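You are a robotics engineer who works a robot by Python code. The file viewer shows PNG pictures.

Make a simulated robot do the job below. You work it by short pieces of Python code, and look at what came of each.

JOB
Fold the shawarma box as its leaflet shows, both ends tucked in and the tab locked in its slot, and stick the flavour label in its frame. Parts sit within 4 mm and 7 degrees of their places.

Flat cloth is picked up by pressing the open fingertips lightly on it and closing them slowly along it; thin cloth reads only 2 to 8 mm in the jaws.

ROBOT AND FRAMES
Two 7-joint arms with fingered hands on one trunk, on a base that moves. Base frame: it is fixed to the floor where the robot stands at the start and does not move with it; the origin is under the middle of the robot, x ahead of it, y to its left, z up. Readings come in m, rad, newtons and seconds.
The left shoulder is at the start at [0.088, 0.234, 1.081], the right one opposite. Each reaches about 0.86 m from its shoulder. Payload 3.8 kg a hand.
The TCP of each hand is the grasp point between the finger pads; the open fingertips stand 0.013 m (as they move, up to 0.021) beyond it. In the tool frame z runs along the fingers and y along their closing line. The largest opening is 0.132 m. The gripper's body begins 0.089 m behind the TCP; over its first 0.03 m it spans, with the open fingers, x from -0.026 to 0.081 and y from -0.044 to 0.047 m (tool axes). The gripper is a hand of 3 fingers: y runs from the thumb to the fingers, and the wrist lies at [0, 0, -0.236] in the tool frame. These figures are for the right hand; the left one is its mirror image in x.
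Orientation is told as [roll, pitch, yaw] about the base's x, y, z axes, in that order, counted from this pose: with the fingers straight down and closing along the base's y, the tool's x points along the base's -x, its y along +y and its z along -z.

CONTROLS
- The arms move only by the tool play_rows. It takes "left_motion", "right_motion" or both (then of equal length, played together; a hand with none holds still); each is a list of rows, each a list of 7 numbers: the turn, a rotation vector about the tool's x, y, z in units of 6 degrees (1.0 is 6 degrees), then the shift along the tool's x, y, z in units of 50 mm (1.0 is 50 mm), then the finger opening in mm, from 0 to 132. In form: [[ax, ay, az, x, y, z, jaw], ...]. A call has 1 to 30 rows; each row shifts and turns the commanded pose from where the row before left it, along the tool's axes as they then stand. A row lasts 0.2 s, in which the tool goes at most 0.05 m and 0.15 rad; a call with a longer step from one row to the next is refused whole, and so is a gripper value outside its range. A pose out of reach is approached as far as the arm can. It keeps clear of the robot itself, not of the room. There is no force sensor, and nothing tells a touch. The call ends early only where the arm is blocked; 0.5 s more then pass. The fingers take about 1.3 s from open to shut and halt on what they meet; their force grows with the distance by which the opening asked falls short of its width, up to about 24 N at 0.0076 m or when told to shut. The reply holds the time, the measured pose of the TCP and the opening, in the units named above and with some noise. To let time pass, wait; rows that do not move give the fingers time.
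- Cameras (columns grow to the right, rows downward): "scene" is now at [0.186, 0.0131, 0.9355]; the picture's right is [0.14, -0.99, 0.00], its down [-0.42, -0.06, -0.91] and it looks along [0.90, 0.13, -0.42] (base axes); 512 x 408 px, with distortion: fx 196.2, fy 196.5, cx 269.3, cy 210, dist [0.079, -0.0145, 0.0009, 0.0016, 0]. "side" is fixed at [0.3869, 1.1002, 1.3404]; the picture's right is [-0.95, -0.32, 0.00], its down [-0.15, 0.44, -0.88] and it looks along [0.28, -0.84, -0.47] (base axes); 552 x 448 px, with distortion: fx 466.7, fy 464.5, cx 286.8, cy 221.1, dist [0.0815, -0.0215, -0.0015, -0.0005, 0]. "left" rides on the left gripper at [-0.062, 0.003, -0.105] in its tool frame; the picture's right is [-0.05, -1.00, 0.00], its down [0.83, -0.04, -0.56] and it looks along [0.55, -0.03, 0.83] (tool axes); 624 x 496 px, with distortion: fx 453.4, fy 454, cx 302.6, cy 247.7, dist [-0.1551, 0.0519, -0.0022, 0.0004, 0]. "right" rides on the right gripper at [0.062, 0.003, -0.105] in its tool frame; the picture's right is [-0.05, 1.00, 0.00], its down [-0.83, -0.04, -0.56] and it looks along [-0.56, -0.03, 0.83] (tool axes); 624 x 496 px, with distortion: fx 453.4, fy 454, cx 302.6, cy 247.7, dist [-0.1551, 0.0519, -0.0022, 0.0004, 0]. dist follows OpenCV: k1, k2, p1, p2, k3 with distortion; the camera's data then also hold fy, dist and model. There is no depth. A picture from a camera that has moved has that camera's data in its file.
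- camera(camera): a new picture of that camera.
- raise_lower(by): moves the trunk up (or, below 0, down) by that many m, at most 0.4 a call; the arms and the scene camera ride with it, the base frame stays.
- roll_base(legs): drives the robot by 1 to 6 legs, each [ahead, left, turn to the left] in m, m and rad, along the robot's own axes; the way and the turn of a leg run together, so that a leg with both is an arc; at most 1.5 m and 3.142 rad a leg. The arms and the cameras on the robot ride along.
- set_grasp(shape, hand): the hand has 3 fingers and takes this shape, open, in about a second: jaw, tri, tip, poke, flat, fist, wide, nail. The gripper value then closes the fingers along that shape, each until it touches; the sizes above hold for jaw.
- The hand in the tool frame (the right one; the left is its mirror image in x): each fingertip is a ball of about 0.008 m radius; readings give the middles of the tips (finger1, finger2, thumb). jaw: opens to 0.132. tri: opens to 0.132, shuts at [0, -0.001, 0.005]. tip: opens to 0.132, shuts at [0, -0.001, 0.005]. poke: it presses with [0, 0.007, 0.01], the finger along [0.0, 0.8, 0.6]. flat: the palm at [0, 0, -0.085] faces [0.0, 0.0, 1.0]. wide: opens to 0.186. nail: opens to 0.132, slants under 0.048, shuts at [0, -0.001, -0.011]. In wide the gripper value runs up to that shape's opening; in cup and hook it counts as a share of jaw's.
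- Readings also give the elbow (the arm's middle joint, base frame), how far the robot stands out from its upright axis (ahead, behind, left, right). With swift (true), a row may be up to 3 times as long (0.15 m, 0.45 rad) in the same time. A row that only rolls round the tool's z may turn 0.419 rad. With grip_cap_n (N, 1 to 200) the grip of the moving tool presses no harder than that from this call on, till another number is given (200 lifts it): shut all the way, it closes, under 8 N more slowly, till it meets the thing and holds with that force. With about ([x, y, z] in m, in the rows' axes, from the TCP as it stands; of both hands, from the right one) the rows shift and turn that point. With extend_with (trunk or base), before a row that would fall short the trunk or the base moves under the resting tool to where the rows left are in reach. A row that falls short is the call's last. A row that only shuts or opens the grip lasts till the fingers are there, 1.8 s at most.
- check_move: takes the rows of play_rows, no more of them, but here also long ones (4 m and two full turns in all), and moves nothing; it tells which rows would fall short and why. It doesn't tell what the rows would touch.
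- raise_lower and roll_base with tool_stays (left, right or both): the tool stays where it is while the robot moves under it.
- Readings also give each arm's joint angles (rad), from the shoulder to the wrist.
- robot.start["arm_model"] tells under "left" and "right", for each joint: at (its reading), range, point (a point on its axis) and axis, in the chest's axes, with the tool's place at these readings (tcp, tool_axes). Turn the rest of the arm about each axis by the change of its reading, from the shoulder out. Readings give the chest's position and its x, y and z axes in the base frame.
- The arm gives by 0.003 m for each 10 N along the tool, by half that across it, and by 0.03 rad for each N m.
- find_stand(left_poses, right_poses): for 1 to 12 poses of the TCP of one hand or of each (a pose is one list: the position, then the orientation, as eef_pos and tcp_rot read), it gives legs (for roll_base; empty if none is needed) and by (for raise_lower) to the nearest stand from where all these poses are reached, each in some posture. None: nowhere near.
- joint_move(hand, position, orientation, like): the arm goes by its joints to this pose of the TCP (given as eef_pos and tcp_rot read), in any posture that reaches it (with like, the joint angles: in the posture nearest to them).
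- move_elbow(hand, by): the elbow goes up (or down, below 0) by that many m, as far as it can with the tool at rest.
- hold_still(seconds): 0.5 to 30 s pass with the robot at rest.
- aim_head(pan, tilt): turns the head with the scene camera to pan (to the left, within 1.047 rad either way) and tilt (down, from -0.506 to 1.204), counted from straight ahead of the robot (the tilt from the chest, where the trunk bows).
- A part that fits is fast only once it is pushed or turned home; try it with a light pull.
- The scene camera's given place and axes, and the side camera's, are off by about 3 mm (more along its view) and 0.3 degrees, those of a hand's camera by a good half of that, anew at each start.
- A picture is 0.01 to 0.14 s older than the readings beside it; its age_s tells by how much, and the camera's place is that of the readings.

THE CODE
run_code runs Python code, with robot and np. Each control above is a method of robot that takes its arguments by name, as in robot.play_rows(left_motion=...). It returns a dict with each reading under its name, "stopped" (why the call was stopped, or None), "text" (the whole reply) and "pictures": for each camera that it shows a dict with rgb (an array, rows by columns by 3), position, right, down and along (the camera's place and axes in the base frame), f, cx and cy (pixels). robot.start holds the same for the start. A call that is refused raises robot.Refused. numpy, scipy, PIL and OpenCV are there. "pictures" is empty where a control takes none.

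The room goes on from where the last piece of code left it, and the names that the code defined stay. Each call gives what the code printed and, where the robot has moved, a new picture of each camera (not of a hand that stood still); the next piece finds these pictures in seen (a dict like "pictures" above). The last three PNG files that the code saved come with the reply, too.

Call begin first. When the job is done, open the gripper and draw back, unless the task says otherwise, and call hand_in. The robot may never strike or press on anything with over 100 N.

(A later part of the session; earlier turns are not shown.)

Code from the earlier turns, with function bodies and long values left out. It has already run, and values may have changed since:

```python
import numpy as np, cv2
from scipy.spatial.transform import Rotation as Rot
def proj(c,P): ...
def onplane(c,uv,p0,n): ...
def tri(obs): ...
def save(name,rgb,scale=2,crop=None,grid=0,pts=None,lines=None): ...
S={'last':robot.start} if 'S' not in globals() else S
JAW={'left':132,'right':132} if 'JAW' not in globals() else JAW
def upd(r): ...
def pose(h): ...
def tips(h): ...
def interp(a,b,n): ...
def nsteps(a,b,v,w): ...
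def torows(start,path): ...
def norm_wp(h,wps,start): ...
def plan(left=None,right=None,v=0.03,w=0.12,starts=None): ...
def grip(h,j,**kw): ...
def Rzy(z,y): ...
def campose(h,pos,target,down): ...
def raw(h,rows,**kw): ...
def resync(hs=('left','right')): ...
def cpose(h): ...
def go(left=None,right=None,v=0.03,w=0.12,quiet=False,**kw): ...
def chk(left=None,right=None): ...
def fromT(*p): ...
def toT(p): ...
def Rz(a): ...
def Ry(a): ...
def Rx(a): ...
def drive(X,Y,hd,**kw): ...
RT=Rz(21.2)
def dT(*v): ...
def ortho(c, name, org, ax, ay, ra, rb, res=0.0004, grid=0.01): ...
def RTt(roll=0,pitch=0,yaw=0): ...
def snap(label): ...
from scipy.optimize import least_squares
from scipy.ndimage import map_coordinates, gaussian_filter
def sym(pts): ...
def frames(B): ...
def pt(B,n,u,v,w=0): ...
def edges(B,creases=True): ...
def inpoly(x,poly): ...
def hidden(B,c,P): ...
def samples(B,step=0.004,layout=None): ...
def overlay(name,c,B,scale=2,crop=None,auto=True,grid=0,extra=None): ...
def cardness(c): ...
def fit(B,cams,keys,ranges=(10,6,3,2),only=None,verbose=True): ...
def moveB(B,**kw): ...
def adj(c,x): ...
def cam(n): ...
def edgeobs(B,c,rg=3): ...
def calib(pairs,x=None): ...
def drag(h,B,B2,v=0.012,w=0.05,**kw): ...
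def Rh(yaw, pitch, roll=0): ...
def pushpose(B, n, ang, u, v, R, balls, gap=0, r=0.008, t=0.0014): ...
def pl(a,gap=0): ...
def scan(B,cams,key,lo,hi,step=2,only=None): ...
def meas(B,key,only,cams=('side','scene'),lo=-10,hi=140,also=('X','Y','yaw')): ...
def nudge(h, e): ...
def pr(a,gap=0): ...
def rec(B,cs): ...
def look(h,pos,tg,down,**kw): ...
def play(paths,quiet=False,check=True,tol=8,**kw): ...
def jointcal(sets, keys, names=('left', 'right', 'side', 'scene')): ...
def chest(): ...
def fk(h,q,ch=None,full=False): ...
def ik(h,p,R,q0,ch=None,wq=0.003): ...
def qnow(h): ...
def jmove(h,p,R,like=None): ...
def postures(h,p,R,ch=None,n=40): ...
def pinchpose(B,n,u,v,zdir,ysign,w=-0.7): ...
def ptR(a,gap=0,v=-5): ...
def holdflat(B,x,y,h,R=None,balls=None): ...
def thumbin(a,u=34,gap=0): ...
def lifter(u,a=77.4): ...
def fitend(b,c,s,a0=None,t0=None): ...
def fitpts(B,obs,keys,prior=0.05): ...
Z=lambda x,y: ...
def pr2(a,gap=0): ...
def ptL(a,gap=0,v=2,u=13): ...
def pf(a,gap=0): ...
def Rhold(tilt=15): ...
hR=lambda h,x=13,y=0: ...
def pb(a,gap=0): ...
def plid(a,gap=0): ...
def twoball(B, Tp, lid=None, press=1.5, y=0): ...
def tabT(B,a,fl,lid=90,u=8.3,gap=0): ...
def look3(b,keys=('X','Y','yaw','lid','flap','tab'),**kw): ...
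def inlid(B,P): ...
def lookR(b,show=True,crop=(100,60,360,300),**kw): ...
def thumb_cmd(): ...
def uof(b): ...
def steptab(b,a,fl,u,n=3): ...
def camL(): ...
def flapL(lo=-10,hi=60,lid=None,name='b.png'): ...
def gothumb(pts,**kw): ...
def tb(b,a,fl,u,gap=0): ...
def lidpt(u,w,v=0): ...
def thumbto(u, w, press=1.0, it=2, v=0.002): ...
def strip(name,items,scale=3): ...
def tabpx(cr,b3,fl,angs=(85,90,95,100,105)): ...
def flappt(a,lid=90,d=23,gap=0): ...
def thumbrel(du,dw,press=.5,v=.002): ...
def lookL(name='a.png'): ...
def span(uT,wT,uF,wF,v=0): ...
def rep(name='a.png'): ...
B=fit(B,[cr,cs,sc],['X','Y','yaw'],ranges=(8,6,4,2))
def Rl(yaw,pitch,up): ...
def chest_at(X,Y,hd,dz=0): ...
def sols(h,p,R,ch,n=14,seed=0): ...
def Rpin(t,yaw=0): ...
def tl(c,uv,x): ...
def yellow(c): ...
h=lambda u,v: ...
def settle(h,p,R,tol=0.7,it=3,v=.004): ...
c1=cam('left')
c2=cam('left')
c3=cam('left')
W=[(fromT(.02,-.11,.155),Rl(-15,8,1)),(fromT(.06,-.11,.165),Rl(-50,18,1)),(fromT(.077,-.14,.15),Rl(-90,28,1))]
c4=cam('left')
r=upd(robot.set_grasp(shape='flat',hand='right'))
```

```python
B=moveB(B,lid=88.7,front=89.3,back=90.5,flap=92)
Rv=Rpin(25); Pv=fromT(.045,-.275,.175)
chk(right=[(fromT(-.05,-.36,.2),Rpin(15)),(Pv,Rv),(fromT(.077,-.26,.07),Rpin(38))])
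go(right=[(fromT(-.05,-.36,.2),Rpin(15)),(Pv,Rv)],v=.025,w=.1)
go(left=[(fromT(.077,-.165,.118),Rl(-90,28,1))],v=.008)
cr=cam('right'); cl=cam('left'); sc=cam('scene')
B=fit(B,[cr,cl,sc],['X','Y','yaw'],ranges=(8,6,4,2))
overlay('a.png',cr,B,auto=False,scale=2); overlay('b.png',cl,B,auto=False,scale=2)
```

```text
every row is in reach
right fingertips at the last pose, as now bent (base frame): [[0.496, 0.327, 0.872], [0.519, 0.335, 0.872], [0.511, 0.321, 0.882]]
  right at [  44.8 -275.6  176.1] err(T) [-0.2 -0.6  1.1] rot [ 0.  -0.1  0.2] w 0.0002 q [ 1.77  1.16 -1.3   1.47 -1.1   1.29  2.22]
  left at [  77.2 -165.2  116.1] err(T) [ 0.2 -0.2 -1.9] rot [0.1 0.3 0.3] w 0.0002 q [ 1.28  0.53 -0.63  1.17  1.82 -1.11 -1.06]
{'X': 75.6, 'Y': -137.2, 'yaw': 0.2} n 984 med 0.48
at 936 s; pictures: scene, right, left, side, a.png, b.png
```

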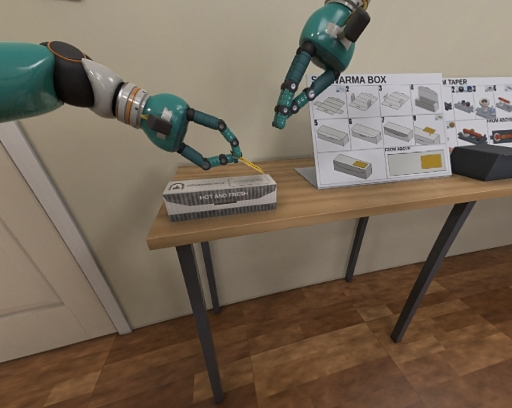

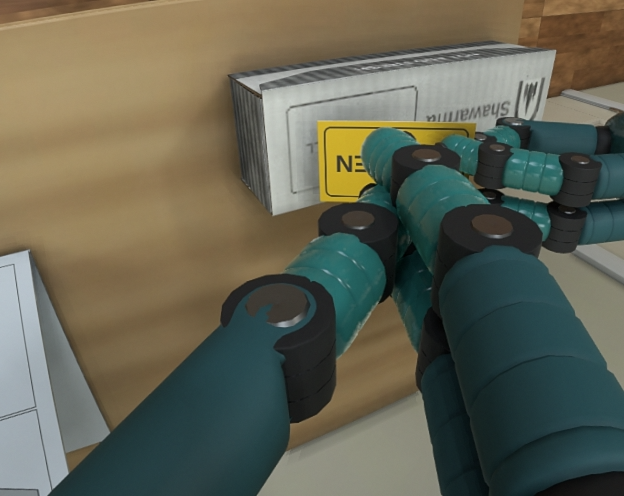

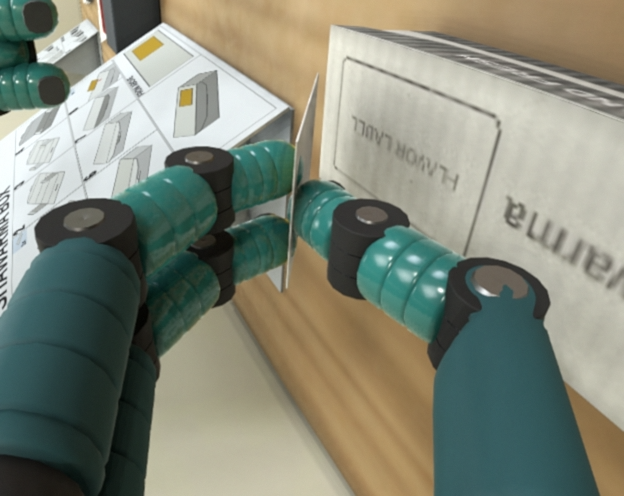

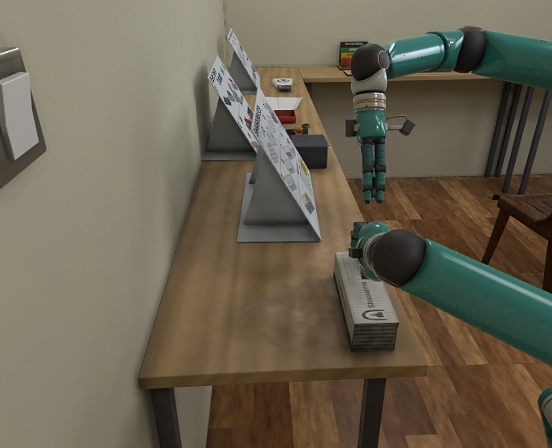

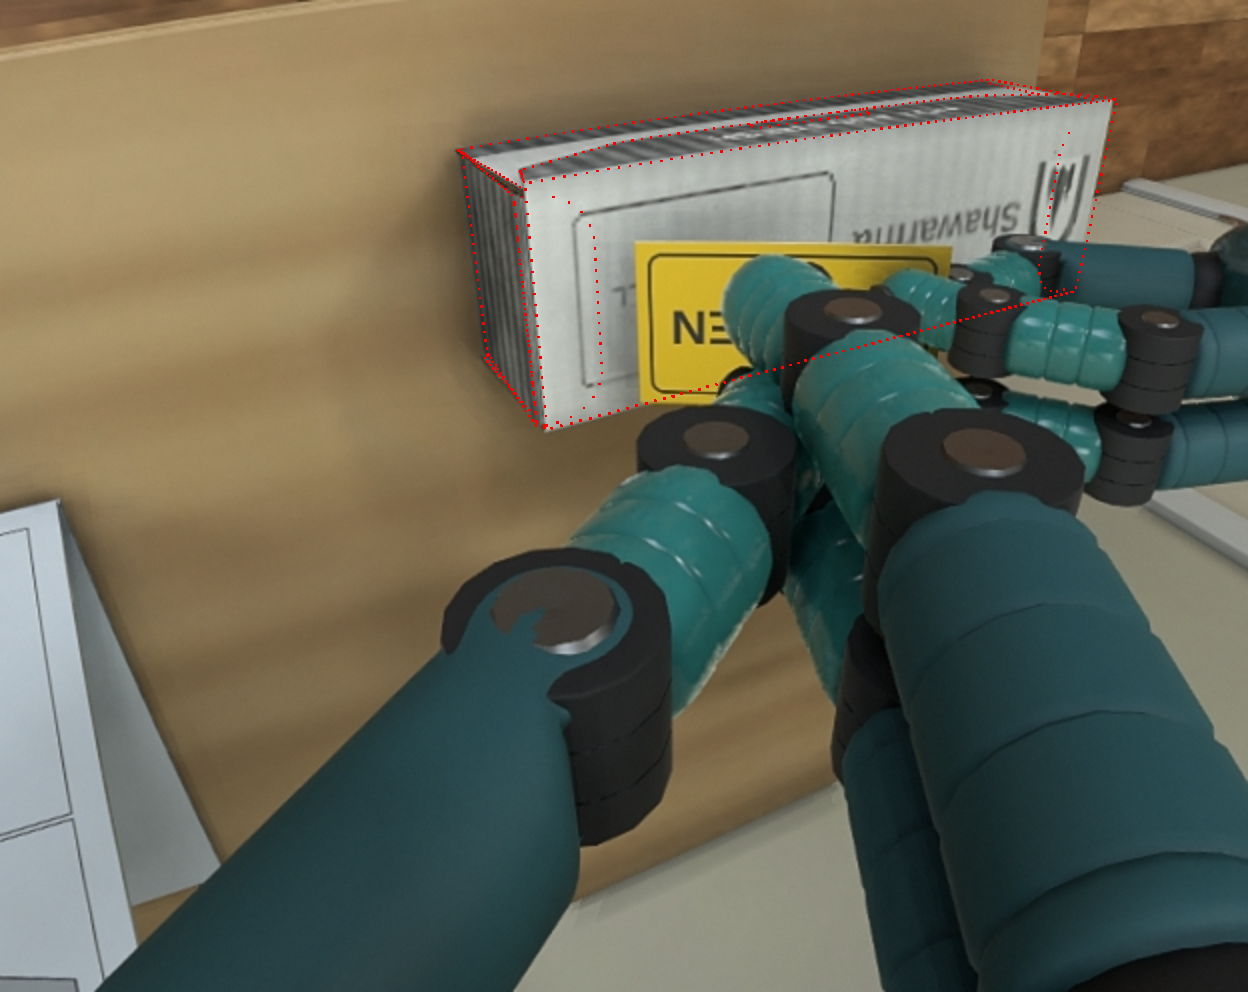

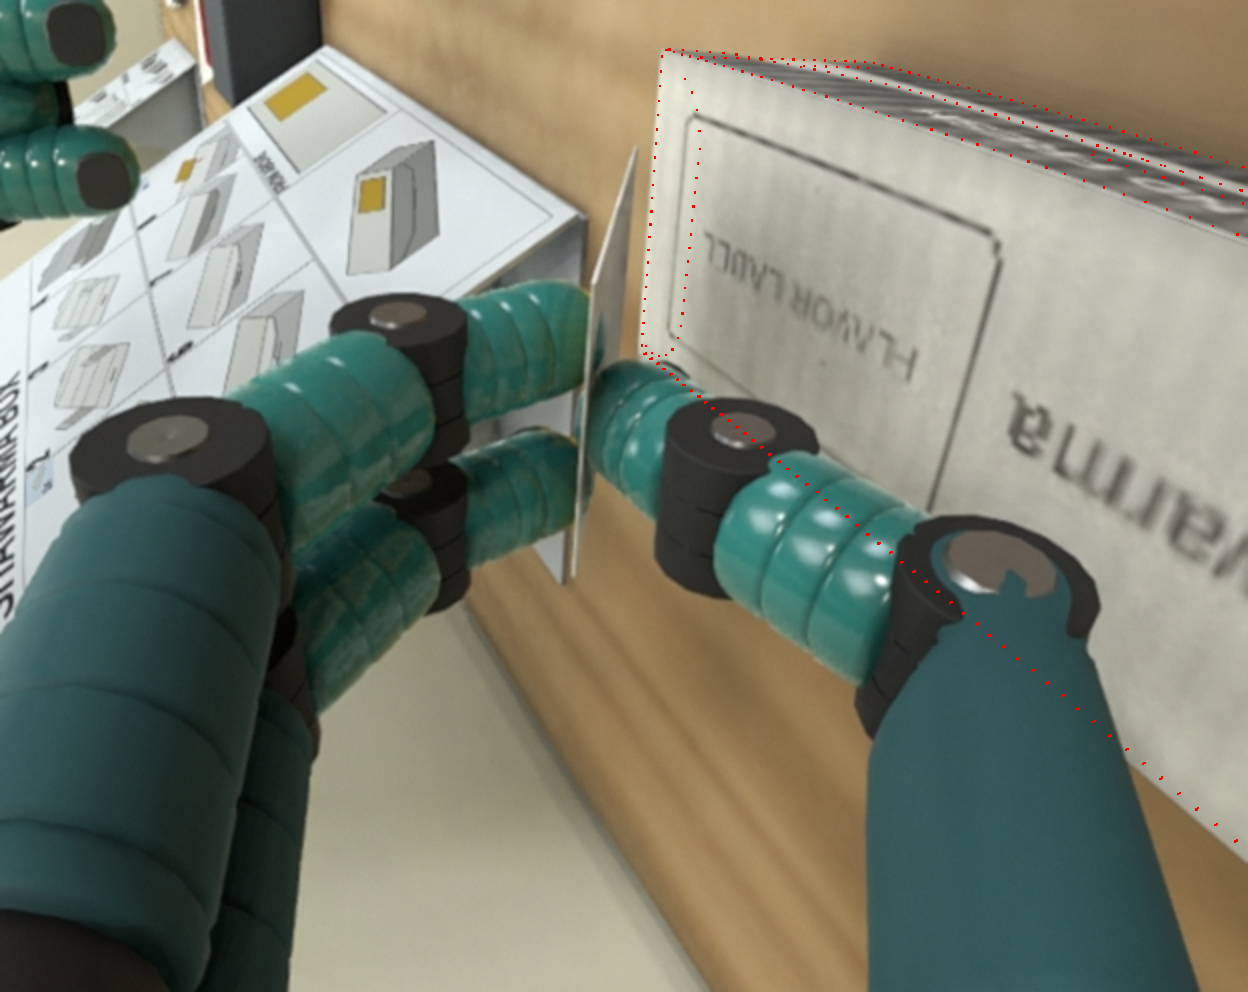

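```python
go(right=[(fromT(.095,-.255,.175),Rpin(20))],v=.02,w=.1)
cr=cam('right'); cl=cam('left')
def rectpts(L,W,n=14,skip=.1):
    t=np.linspace(-.5+skip,.5-skip,n); P=[];D=[]
    for s in (-1,1):
        P+=[(x*L,s*W/2,0) for x in t]; D+=[(1,0,0)]*n; P+=[(s*L/2,x*W,0) for x in t]; D+=[(0,1,0)]*n
    return np.array(P)/1000,np.array(D,float)
def lidtop(B):
    # origin at the nominal frame centre, x to the box's right, y to its back, z up
    p,Q=frames(B)['lid']; M=np.column_stack([-Q[:,1],-Q[:,0],-Q[:,2]]); 
    if M[:,0]@RT[:,1]>0: M[:,0]*=-1
    assert np.linalg.det(M)>0
    return pt(B,'lid',35,-53.2,-.3),M
def xf(F,x): return F[0]+F[1]@np.array(x[:3])/1000,F[1]@Rot.from_euler('xyz',x[3:6],degrees=True).as_matrix()
def ridge(c,P,D,rg,mode):
    im=np.asarray(c['rgb']).astype(float); uv=proj(c,P); t=proj(c,P+.001*D)-uv; t/=np.linalg.norm(t,axis=1)[:,None]; nn=np.c_[-t[:,1],t[:,0]]
    s=np.arange(-rg-2,rg+2.01,.25); X=uv[:,None]+s[None,:,None]*nn[:,None]
    ch=lambda k,sg=.6:map_coordinates(gaussian_filter(im[...,k],sg),[X[...,1],X[...,0]],order=1,mode='nearest')
    r_,g_,b_=ch(0),ch(1),ch(2)
    if mode=='line':
        G=np.minimum(g_[:,:-16],g_[:,16:])-g_[:,8:-8]; ok=(np.abs(r_-b_)/(r_+1)).max(1)<.25; ok&=(g_-r_).max(1)<14; th=8
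    else:
        y=(r_-b_)/(r_+b_+1); G=np.abs(y[:,12:-4]-y[:,4:-12])*100; ok=((g_-r_).max(1)<10)&(y.max(1)>.45); th=15
    k=G.argmax(1); ok&=(G[np.arange(len(k)),k]>th)&(k>0)&(k<G.shape[1]-1); h,w=im.shape[:2]; ok&=(uv[:,0]>6)&(uv[:,0]<w-6)&(uv[:,1]>6)&(uv[:,1]<h-6)
    return ok,uv+s[8:-8][k][:,None]*nn,nn
def fitrect(F,cams,L,W,free,mode,rgs=(8,4,2),extra=(),size=False):
    x=np.r_[np.zeros(6),L,W]; idx=list(free)+([6,7] if size else [])
    for rg in rgs:
        P,D=rectpts(x[6],x[7]); p,R=xf(F,x); O=[(c,)+ridge(c,p+P@R.T,D@R.T,rg,mode) for c in cams]
        def f(y):
            xx=x.copy(); xx[idx]=y; p,R=xf(F,xx); Pw=p+rectpts(xx[6],xx[7])[0]@R.T
            return np.concatenate([((proj(c,Pw)-q)*n).sum(1)[ok] for c,ok,q,n in O]+[2*(proj(c,p+R@np.array([a*xx[6]/2,b_*xx[7]/2,0])/1000)[0]-uv) for c,(a,b_),uv in extra]+[.01*(y-x[idx])])
        s=least_squares(f,x[idx],loss='soft_l1',f_scale=.6); x[idx]=s.x
    print('  rect',np.round(x,1),'n',[int(o[1].sum()) for o in O],'med',round(float(np.median(np.abs(s.fun))),2)); return xf(F,x),x
def rel(F,G): return np.r_[(G[0]-F[0])@F[1]*1000,Rot.from_matrix(F[1].T@G[1]).as_euler('xyz',degrees=True)]
def corners(G,L=75.5,W=44): return G[0]+np.array([(a*L/2,b_*W/2,0) for a,b_ in ((-1,-1),(1,-1),(1,1),(-1,1))])/1000@G[1].T
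F0=lidtop(B)
Fr,x=fitrect(F0,[cr],82,49,[0,1,5],'line',size=True)
Fl,x=fitrect(F0,[cl],82,49,[0,1,5],'line',size=True)
Fb,x=fitrect(F0,[cr,cl],82,49,[0,1,2,5],'line',size=True)
P,RR=pose('left'); Rlab=np.column_stack([RR[:,2],RR[:,0],RR[:,1]])@Ry(6); print(np.linalg.det(Rlab))
G0=(P+RR@[0,-.0007,.004]+Rlab@[.0268,0,0],Rlab); print(np.round(rel(Fb,G0),1))
save('a.png',cr,4,crop=(220,0,500,200),grid=20,pts=np.vstack([proj(cr,corners(G0)),proj(cr,corners(Fr,82,49))]))
save('b.png',cl,4,crop=(260,40,520,310),grid=20,pts=np.vstack([proj(cl,corners(G0)),proj(cl,corners(Fl,82,49))]))
```

```text
right at [  95.4 -253.5  175.2] err(T) [0.4 1.5 0.2] rot [-0.  -0.2 -0.3] w 0.0002 q [ 1.84  0.95 -1.34  1.18 -1.16  1.38  2.18]
  rect [-0.1  0.3  0.   0.   0.  -0.2 82.5 50. ] n [17] med 0.01
  rect [ 0.7  0.6  0.   0.   0.  -0.1 83.  49.5] n [47] med 0.06
  rect [-0.   0.3  0.6  0.   0.  -0.1 82.5 49.2] n [17, 47] med 0.05
0.9999999999999996
[-0.1  2.1 38.7  0.7 34.1  0.5]
at 937 s; pictures: scene, right, side, a.png, b.png
```

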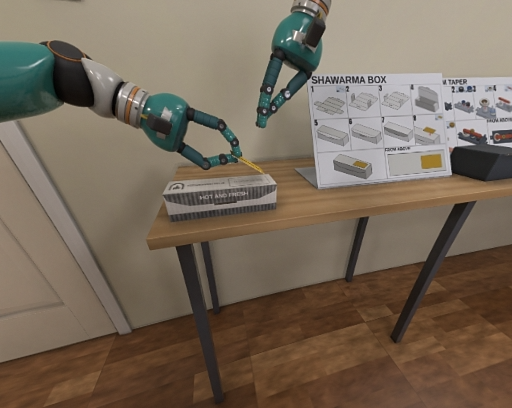

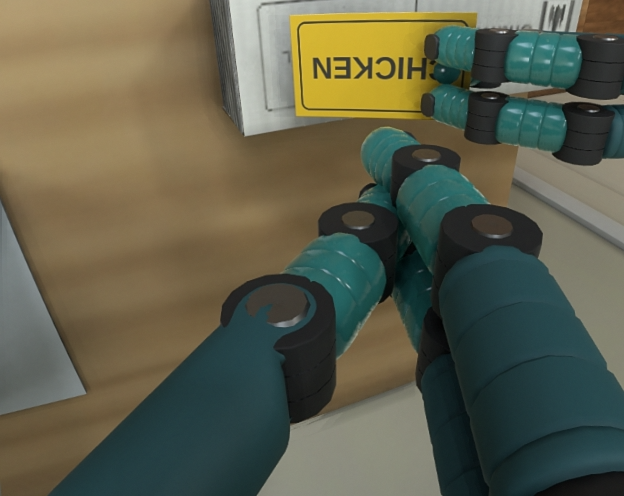

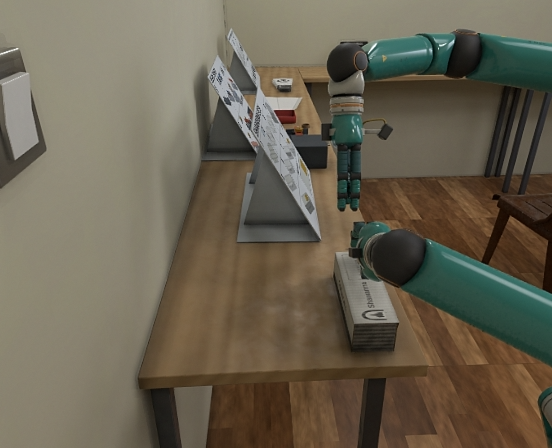

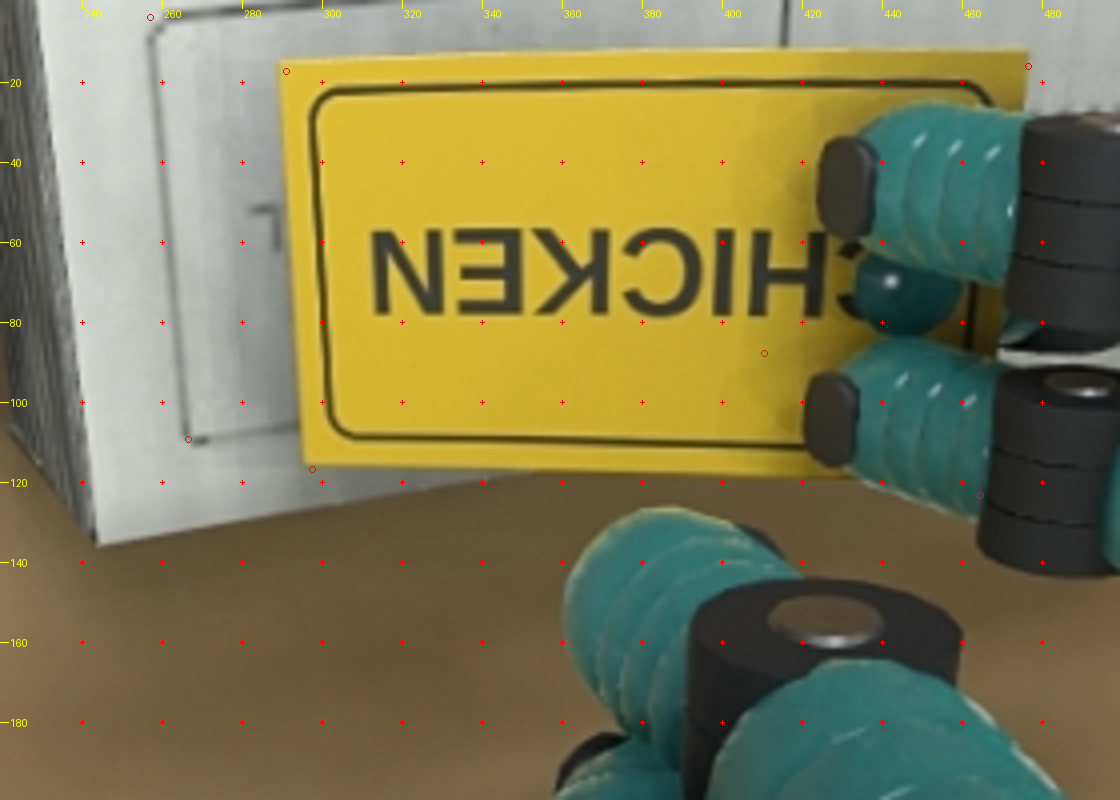

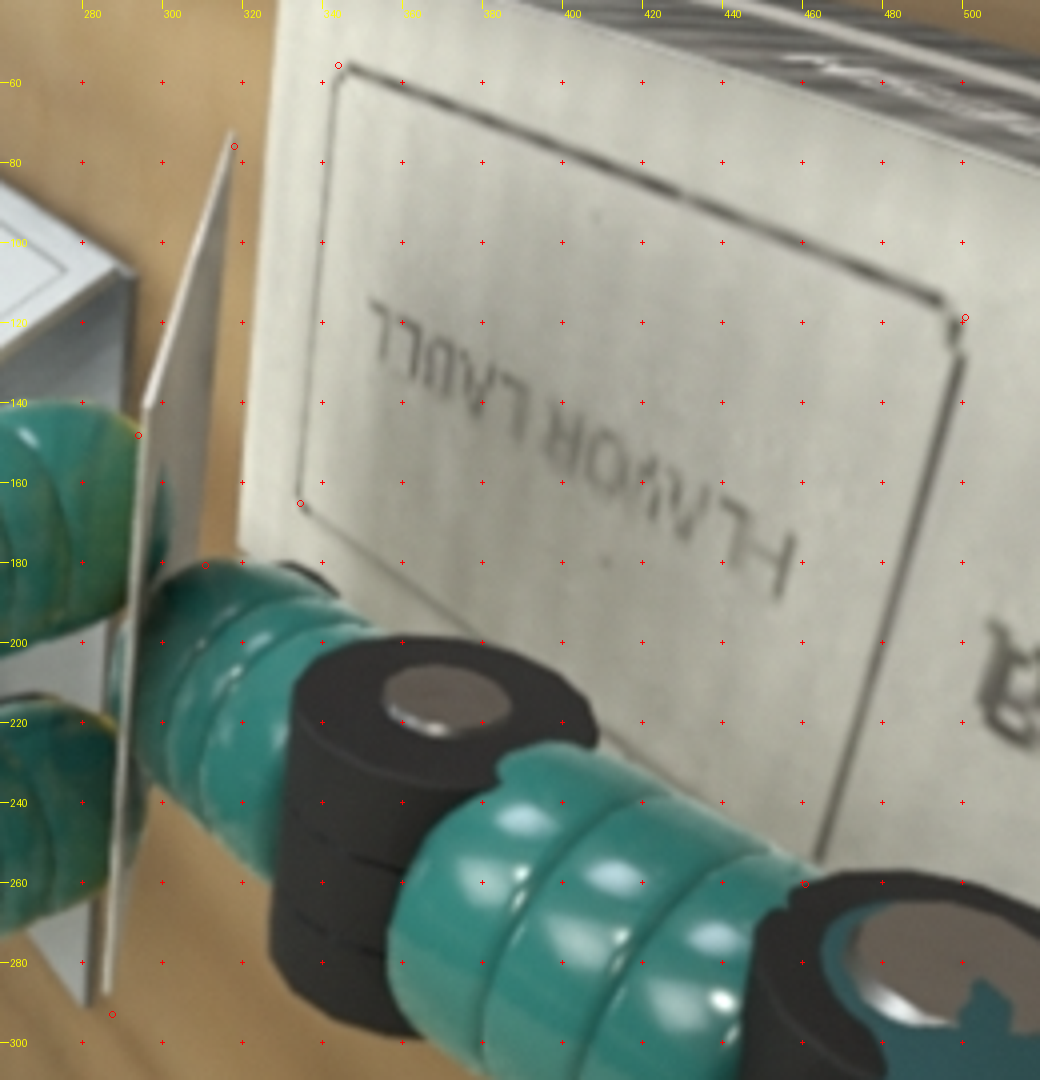

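```python
ex=[(cl,(1,-1),(317.5,72)),(cl,(-1,-1),(296,141)),(cl,(-1,1),(286,288))]
G,x=fitrect(G0,[cr],75.5,44,range(6),'edge',extra=ex,size=True)
LL,LW=x[6],x[7]
print('label in frame',np.round(rel(Fb,G),1)); print(np.round((corners(G,LL,LW)-Fb[0])@Fb[1]*1000,1))
print('label in tool',np.round((corners(G,LL,LW)-P)@RR*1000,1))
print(np.round(proj(cl,corners(G,LL,LW)),1))
G2,x=fitrect(G0,[cr],LL,LW,range(6),'edge'); print(np.round(rel(Fb,G2),1))
```

```text
rect [ 0.9 -1.   0.5  1.2 -0.4  0.3 75.2 44.4] n [42] med 0.23
label in frame [ 0.9  1.2 38.7  2.  33.6  0.8]
[[-30.5 -21.5  58.8]
 [ 32.1 -20.5  17.2]
 [ 32.3  23.8  18.5]
 [-30.3  22.9  60.1]]
label in tool [[-23.3   0.1  -5.7]
 [-23.   -7.2  69.1]
 [ 21.4  -6.3  69. ]
 [ 21.1   1.   -5.9]]
[[296.  141.3]
 [317.4  72.9]
 [308.1 178.6]
 [285.9 288.2]]
  rect [ 0.2 -1.1  1.9 -0.3 -2.  -0.2 75.2 44.4] n [42] med 0.28
[ 1.1  1.  40.2  0.3 32.   0.3]
at 937 s; pictures: none, as the robot has not moved
```

```python
FR=(82.5,49.5)
def moveleft(d,rot=None,about=None,v=.003,w=.03):
    p,R=cpose('left'); Q=np.eye(3) if rot is None else Fb[1]@Rot.from_euler('xyz',rot,degrees=True).as_matrix()@Fb[1].T
    a=p if about is None else about+(p-pose('left')[0])
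    go(left=(a+Q@(p-a)+Fb[1]@np.array(d)/1000,Q@R),v=v,w=w)
def lab_meas(G,exl=None,show=True):
    global cr,cl,Fb
    cr=cam('right'); cl=cam('left')
    Fb,_=fitrect(Fb,[cr,cl],*FR,[0,1,2,5],'line',rgs=(6,3,2))
    G2,_=fitrect(G,[cr],LL,LW,range(6),'edge',rgs=(10,5,2))
    print('label in frame',np.round(rel(Fb,G2),1),'corners',np.round((corners(G2,LL,LW)-Fb[0])@Fb[1]*1000,1).tolist())
    if show:
        u=proj(cr,corners(Fb,*FR)).mean(0).astype(int); y0=max(0,u[1]-90)
        save('a.png',cr,4,crop=(u[0]-120,y0,u[0]+160,y0+190),grid=20,pts=np.vstack([proj(cr,corners(G2,LL,LW)),proj(cr,corners(Fb,*FR))]))
        save('b.png',cl,4,crop=(250,40,480,310),grid=20,pts=np.vstack([proj(cl,corners(G2,LL,LW)),proj(cl,corners(Fb,*FR))]))
    return G2
def intool(G): P,RR=pose('left'); return ((G[0]-P)@RR,RR.T@G[1])
def fromtool(g): P,RR=pose('left'); return (P+RR@g[0],RR@g[1])
g=intool(G)
go(right=[(fromT(.078,-.235,.17),Rpin(20))],v=.02,w=.1)
far=corners(G,LL,LW)[1:3].mean(0)
moveleft((5.4,-1.5,-14),rot=(-1.3,0,-.6),about=far,v=.004)
G=lab_meas(fromtool(g))
```

```text
right at [  78.2 -234.5  169. ] err(T) [ 0.2  0.5 -1. ] rot [-0.  -0.3 -0.4] w 0.0002 q [ 1.84  0.97 -1.35  1.29 -1.18  1.34  2.27]
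  left at [  77.6 -170.5  104. ] err(T) [ 0.8 -0.1  0. ] rot [-0.2  0.1  0.4] w 0.0002 q [ 1.28  0.5  -0.63  1.11  1.83 -1.12 -1.1 ]
  rect [ 0.1 -0.6 -0.9  0.   0.   0.2 82.5 49.5] n [22, 30] med 0.22
  rect [ 2.2  0.2 -2.4  1.5  1.9  0.6 75.2 44.4] n [39] med 0.15
label in frame [ 7.   1.8 23.9  2.5 35.3  0.1] corners [[-24.2, -20.4, 44.8], [37.2, -20.3, 1.4], [38.2, 24.0, 3.0], [-23.1, 23.9, 46.4]]
at 939 s; pictures: scene, right, left, side, a.png, b.png
```

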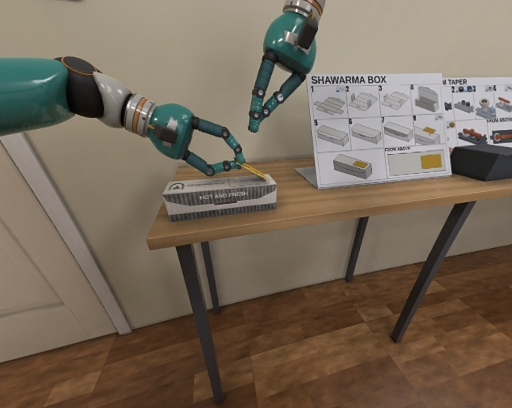

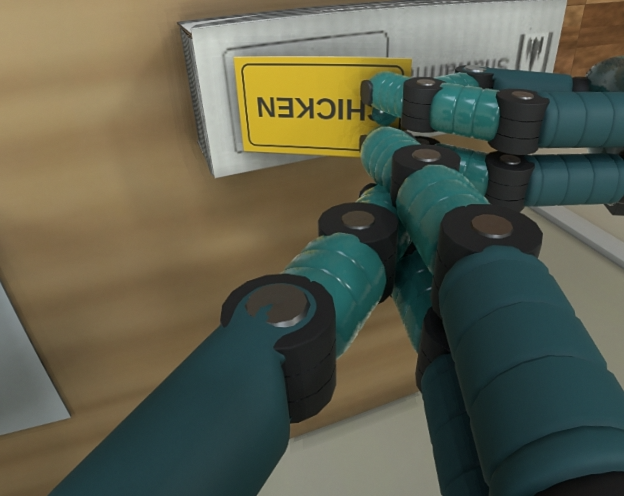

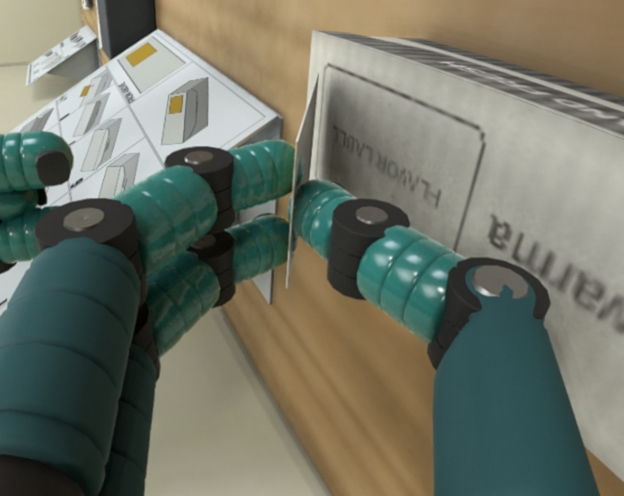

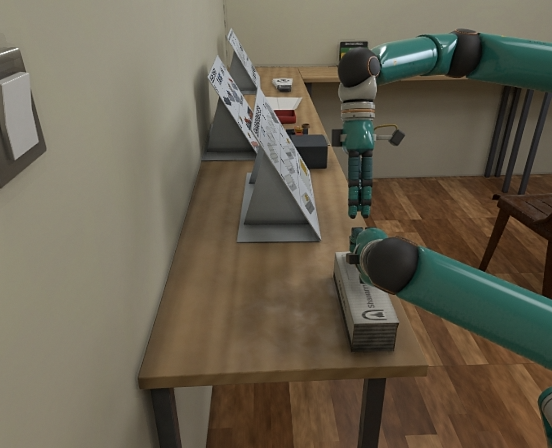

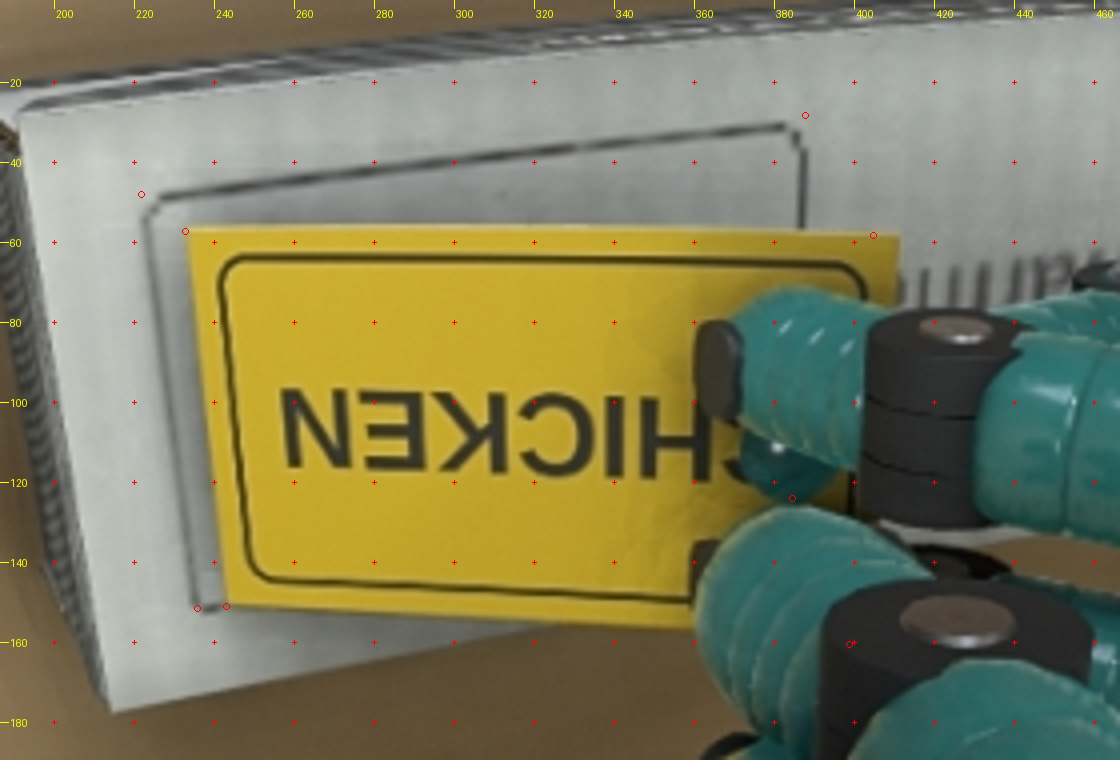

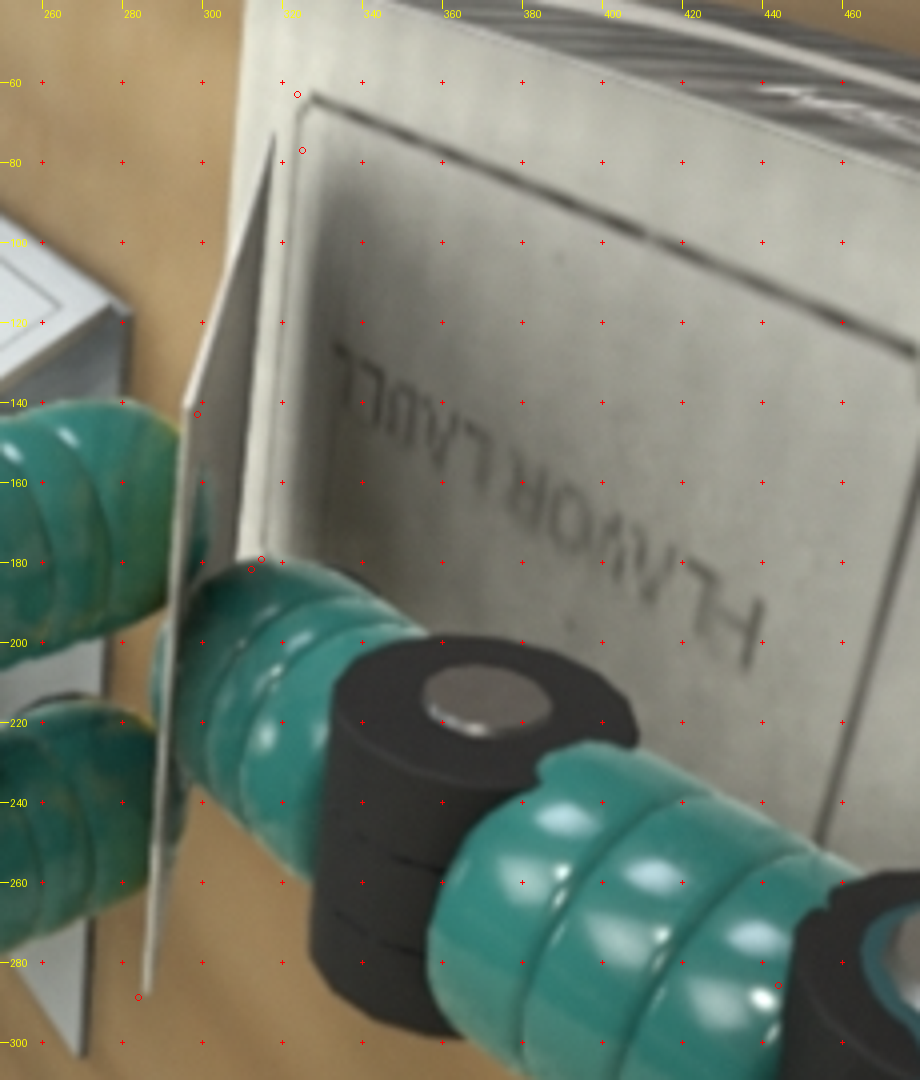

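```python
ex=[(cl,(1,-1),(317.7,72)),(cl,(-1,-1),(296,141)),(cl,(-1,1),(286,288)),(cr,(-1,-1),(411.2,58.5))]
G,x=fitrect(fromtool(g),[cr],LL,LW,range(6),'edge',extra=ex)
print('label in frame',np.round(rel(Fb,G),1)); print(np.round((corners(G,LL,LW)-Fb[0])@Fb[1]*1000,1))
Gt=fromtool(g); print(np.round((corners(Gt,LL,LW)-Fb[0])@Fb[1]*1000,1))
Fl,_=fitrect(Fb,[cl],*FR,[0,1,2,5],'line'); print('left only',np.round((corners(Gt,LL,LW)-Fl[0])@Fl[1]*1000,1))
```

```text
rect [ 1.3 -0.2 -1.3  0.   0.1  0.3 75.2 44.4] n [39] med 0.21
label in frame [ 6.9  1.4 25.4  0.8 33.5 -0.4]
[[-24.8 -20.6  45.9]
 [ 37.9 -21.    4.4]
 [ 38.5  23.4   4.9]
 [-24.2  23.7  46.4]]
[[-25.3 -20.2  47.7]
 [ 37.5 -21.    6.3]
 [ 38.3  23.4   6.7]
 [-24.5  24.2  48.1]]
  rect [-5.1 -2.4  6.6  0.   0.  -0.1 82.5 49.5] n [30] med 0.06
left only [[-20.2 -17.8  41.1]
 [ 42.6 -18.5  -0.3]
 [ 43.3  25.9   0.1]
 [-19.5  26.6  41.5]]
at 939 s; pictures: none, as the robot has not moved
```

```python
g=intool(G)
moveleft((-.7,-1.2,-2),v=.002); print(np.round((corners(fromtool(g),LL,LW)-Fb[0])@Fb[1]*1000,1).tolist())
moveleft((0,0,-3.5),v=.002); print(np.round((corners(fromtool(g),LL,LW)-Fb[0])@Fb[1]*1000,1).tolist())
def lab_meas2(G):
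    global cr,cl,Fb
    cr=cam('right'); cl=cam('left')
    Fb,_=fitrect(Fb,[cr,cl],*FR,[0,1,2,5],'line',rgs=(6,3,2))
    u=proj(cr,corners(Fb,*FR)).mean(0).astype(int); y0=max(0,u[1]-90)
    save('a.png',cr,4,crop=(u[0]-120,y0,u[0]+160,y0+190),grid=20,pts=proj(cr,corners(G,LL,LW)))
    save('b.png',cl,4,crop=(250,40,480,310),grid=20,pts=proj(cl,corners(G,LL,LW)))
    save('c.png',cam('scene'),8,crop=(150,100,300,230))
lab_meas2(fromtool(g))
```

```text
left at [  75.4 -169.   103.4] err(T) [-0.2  0.7  1.4] rot [-0.2  0.   0.4] w 0.0002 q [ 1.27  0.5  -0.63  1.13  1.83 -1.12 -1.1 ]
[[-26.3, -22.8, 45.2], [36.4, -23.1, 3.7], [37.0, 21.2, 4.3], [-25.7, 21.6, 45.8]]
  left at [  78.3 -168.    98.2] err(T) [ 2.7  1.8 -0.3] rot [-0.2  0.1  0.4] w 0.0002 q [ 1.27  0.5  -0.63  1.11  1.83 -1.12 -1.11]
[[-27.3, -19.9, 40.1], [35.4, -20.3, -1.4], [36.0, 24.1, -0.9], [-26.7, 24.5, 40.6]]
  rect [-0.2  1.4 -1.1  0.   0.  -0.2 82.5 49.5] n [30, 27] med 0.23
at 941 s; pictures: scene, left, side, a.png, b.png, c.png
```

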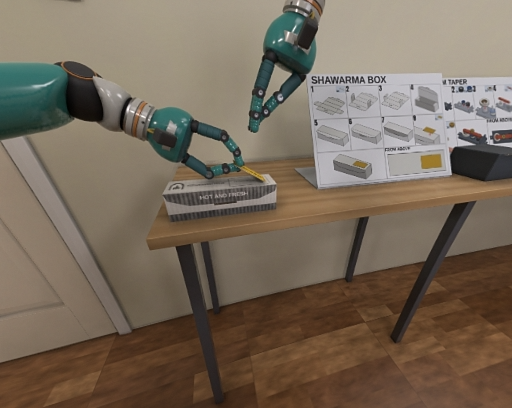

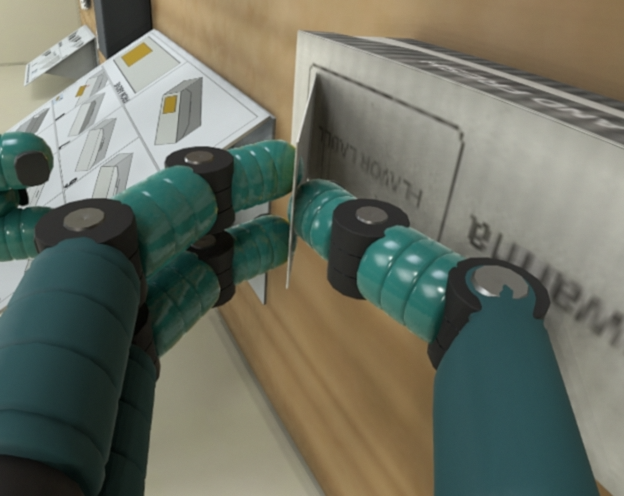

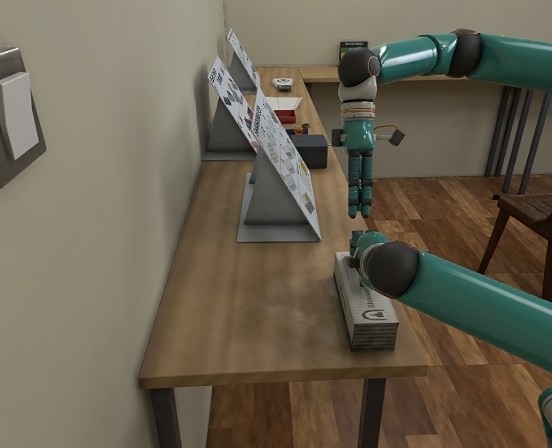

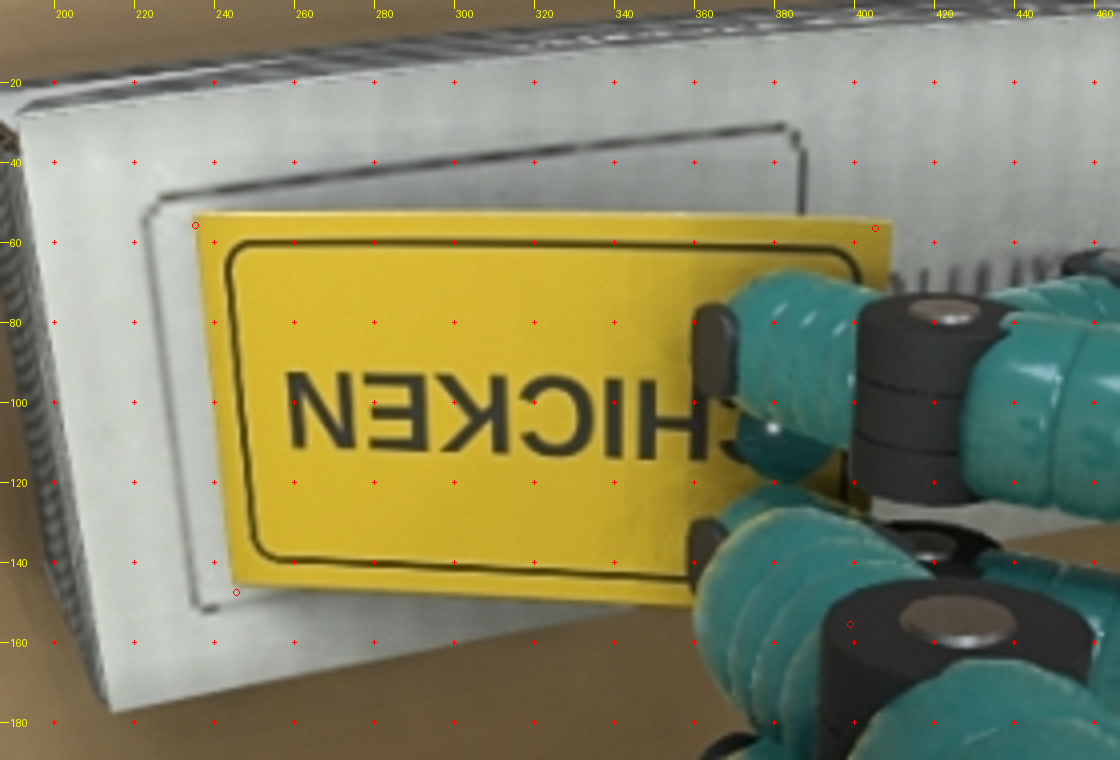

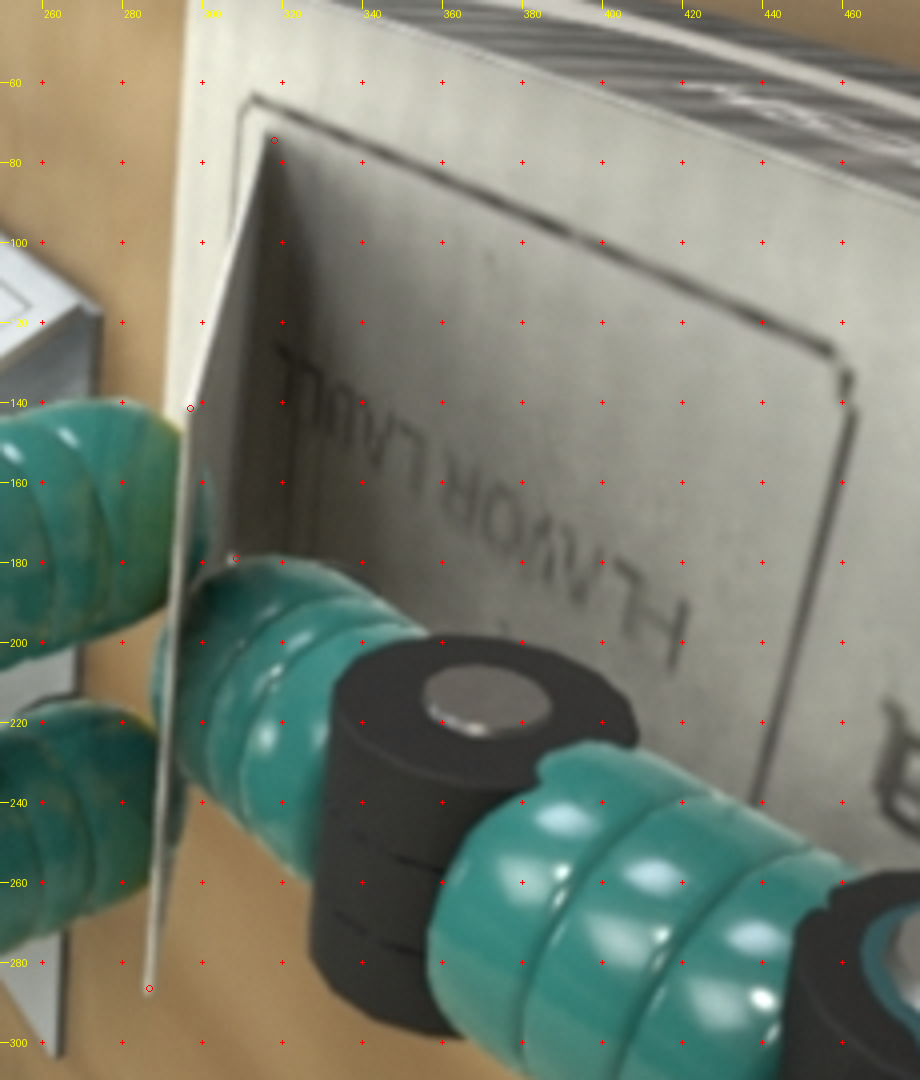

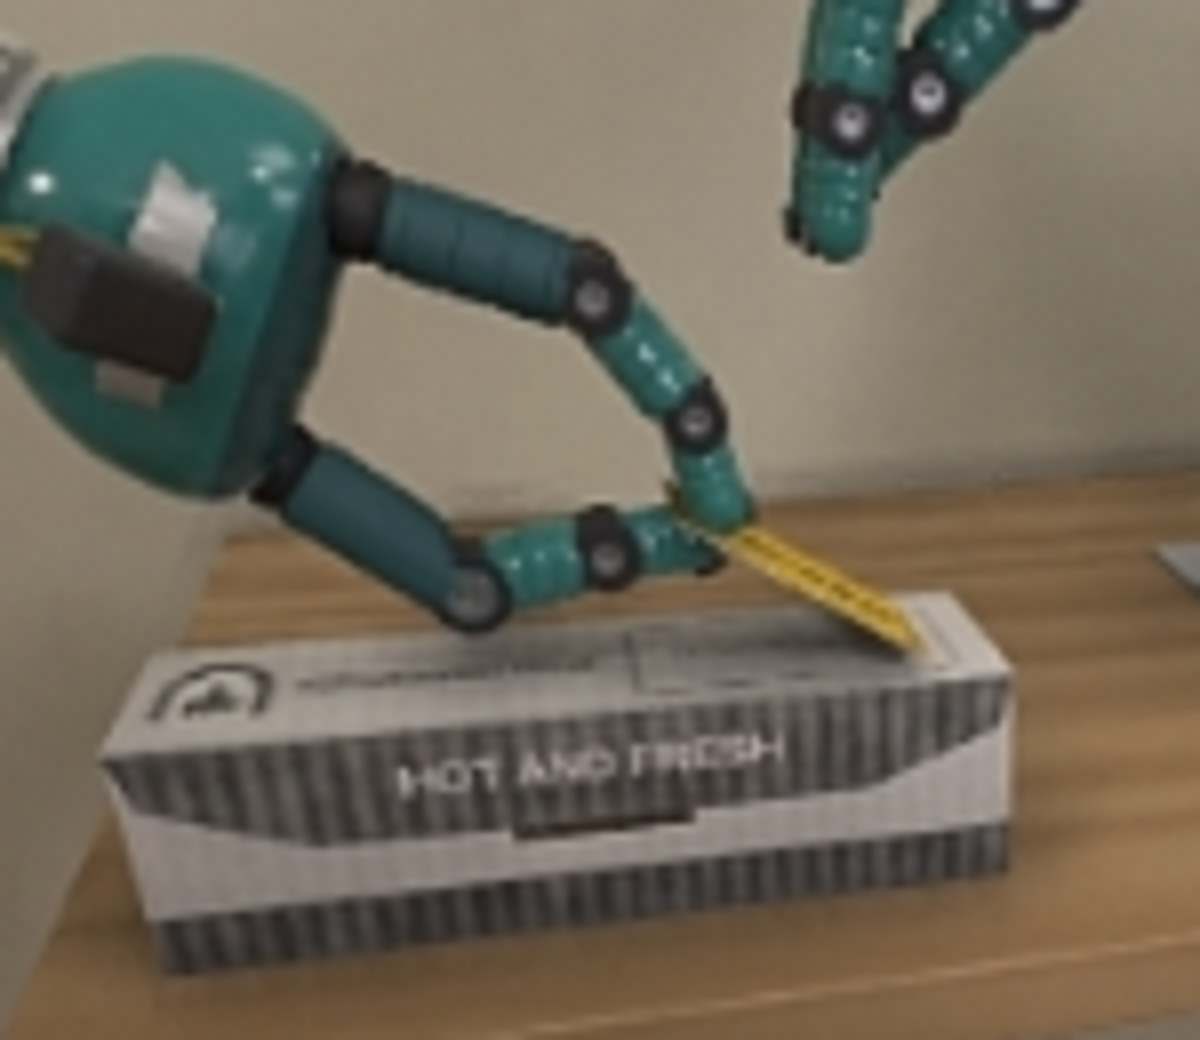

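```python
def planar(c,uvs):
    F,_=fitrect(lidtop(B),[c],*FR,[0,1,5],'line',rgs=(8,4,2))
    out=np.array([(onplane(c,uv,F[0]+F[1][:,2]*.0003,F[1][:,2])-F[0])@F[1]*1000 for uv in uvs]); print(np.round(out[:,:2],1).tolist()); return F,out
Fr,o=planar(cr,[(234.7,52.7),(244.7,145)])
Fl,o=planar(cl,[(316.7,72)])
print(np.round((pose('left')[0]-Fl[0])@Fl[1]*1000,1),np.round((tips('left')-Fl[0])@Fl[1]*1000,1).tolist())
```

```text
rect [ 0.3  0.7  0.   0.   0.  -0.1 82.5 49.5] n [30] med 0.03
[[35.8, -23.0], [36.3, 21.1]]
  rect [-1.4  0.6  0.   0.   0.  -0.1 82.5 49.5] n [27] med 0.03
[[34.7, -22.6]]
[-21.1   2.8  38.6] [[-13.7, -9.0, 41.8], [-14.1, 15.2, 41.4], [-21.3, 3.1, 30.6]]
at 941 s; pictures: none, as the robot has not moved
```

```python
def pinchpt(): P,RR=pose('left'); return P+RR@[0,-.0007,.004]
def labcorn(c,F,guess):
    # subpixel far corners from the yellow edges (two long edges and the far edge)
    G,_=fitrect(guess,[c],LL,LW,range(6),'edge',rgs=(10,5,2)); return proj(c,corners(G,LL,LW))
moveleft((-.8,.6,-4.5),rot=(0,2.5,0),about=pinchpt(),v=.002,w=.02)
lab_meas2(fromtool(g))
uv=labcorn(cr,Fb,fromtool(g)); print(np.round(uv,1)); Fr,o=planar(cr,uv[1:3])
print(np.round((tips('left')-Fr[0])@Fr[1]*1000,1).tolist())
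```

```text
left at [  76.5 -167.1   94.2] err(T) [0.4 2.  0.1] rot [-0.   0.3  0.3] w 0.0002 q [ 1.29  0.5  -0.66  1.12  1.8  -1.13 -1.08]
  rect [ 0.4 -0.7  1.7  0.   0.   0.1 82.5 49.5] n [29, 24] med 0.25
  rect [ -1.4  -0.4   5.   -1.6 -10.3  -1.1  75.2  44.4] n [41] med 0.17
[[405.9  51.3]
 [231.6  51.3]
 [241.2 144.8]
 [397.5 147.9]]
  rect [ 0.2  0.6  0.   0.   0.  -0.1 82.5 49.5] n [29] med 0.04
[[37.1, -23.7], [38.0, 20.7]]
[[-16.1, -10.8, 37.5], [-16.5, 13.4, 37.0], [-24.2, 1.3, 26.6]]
at 942 s; pictures: scene, left, side, a.png, b.png, c.png
```

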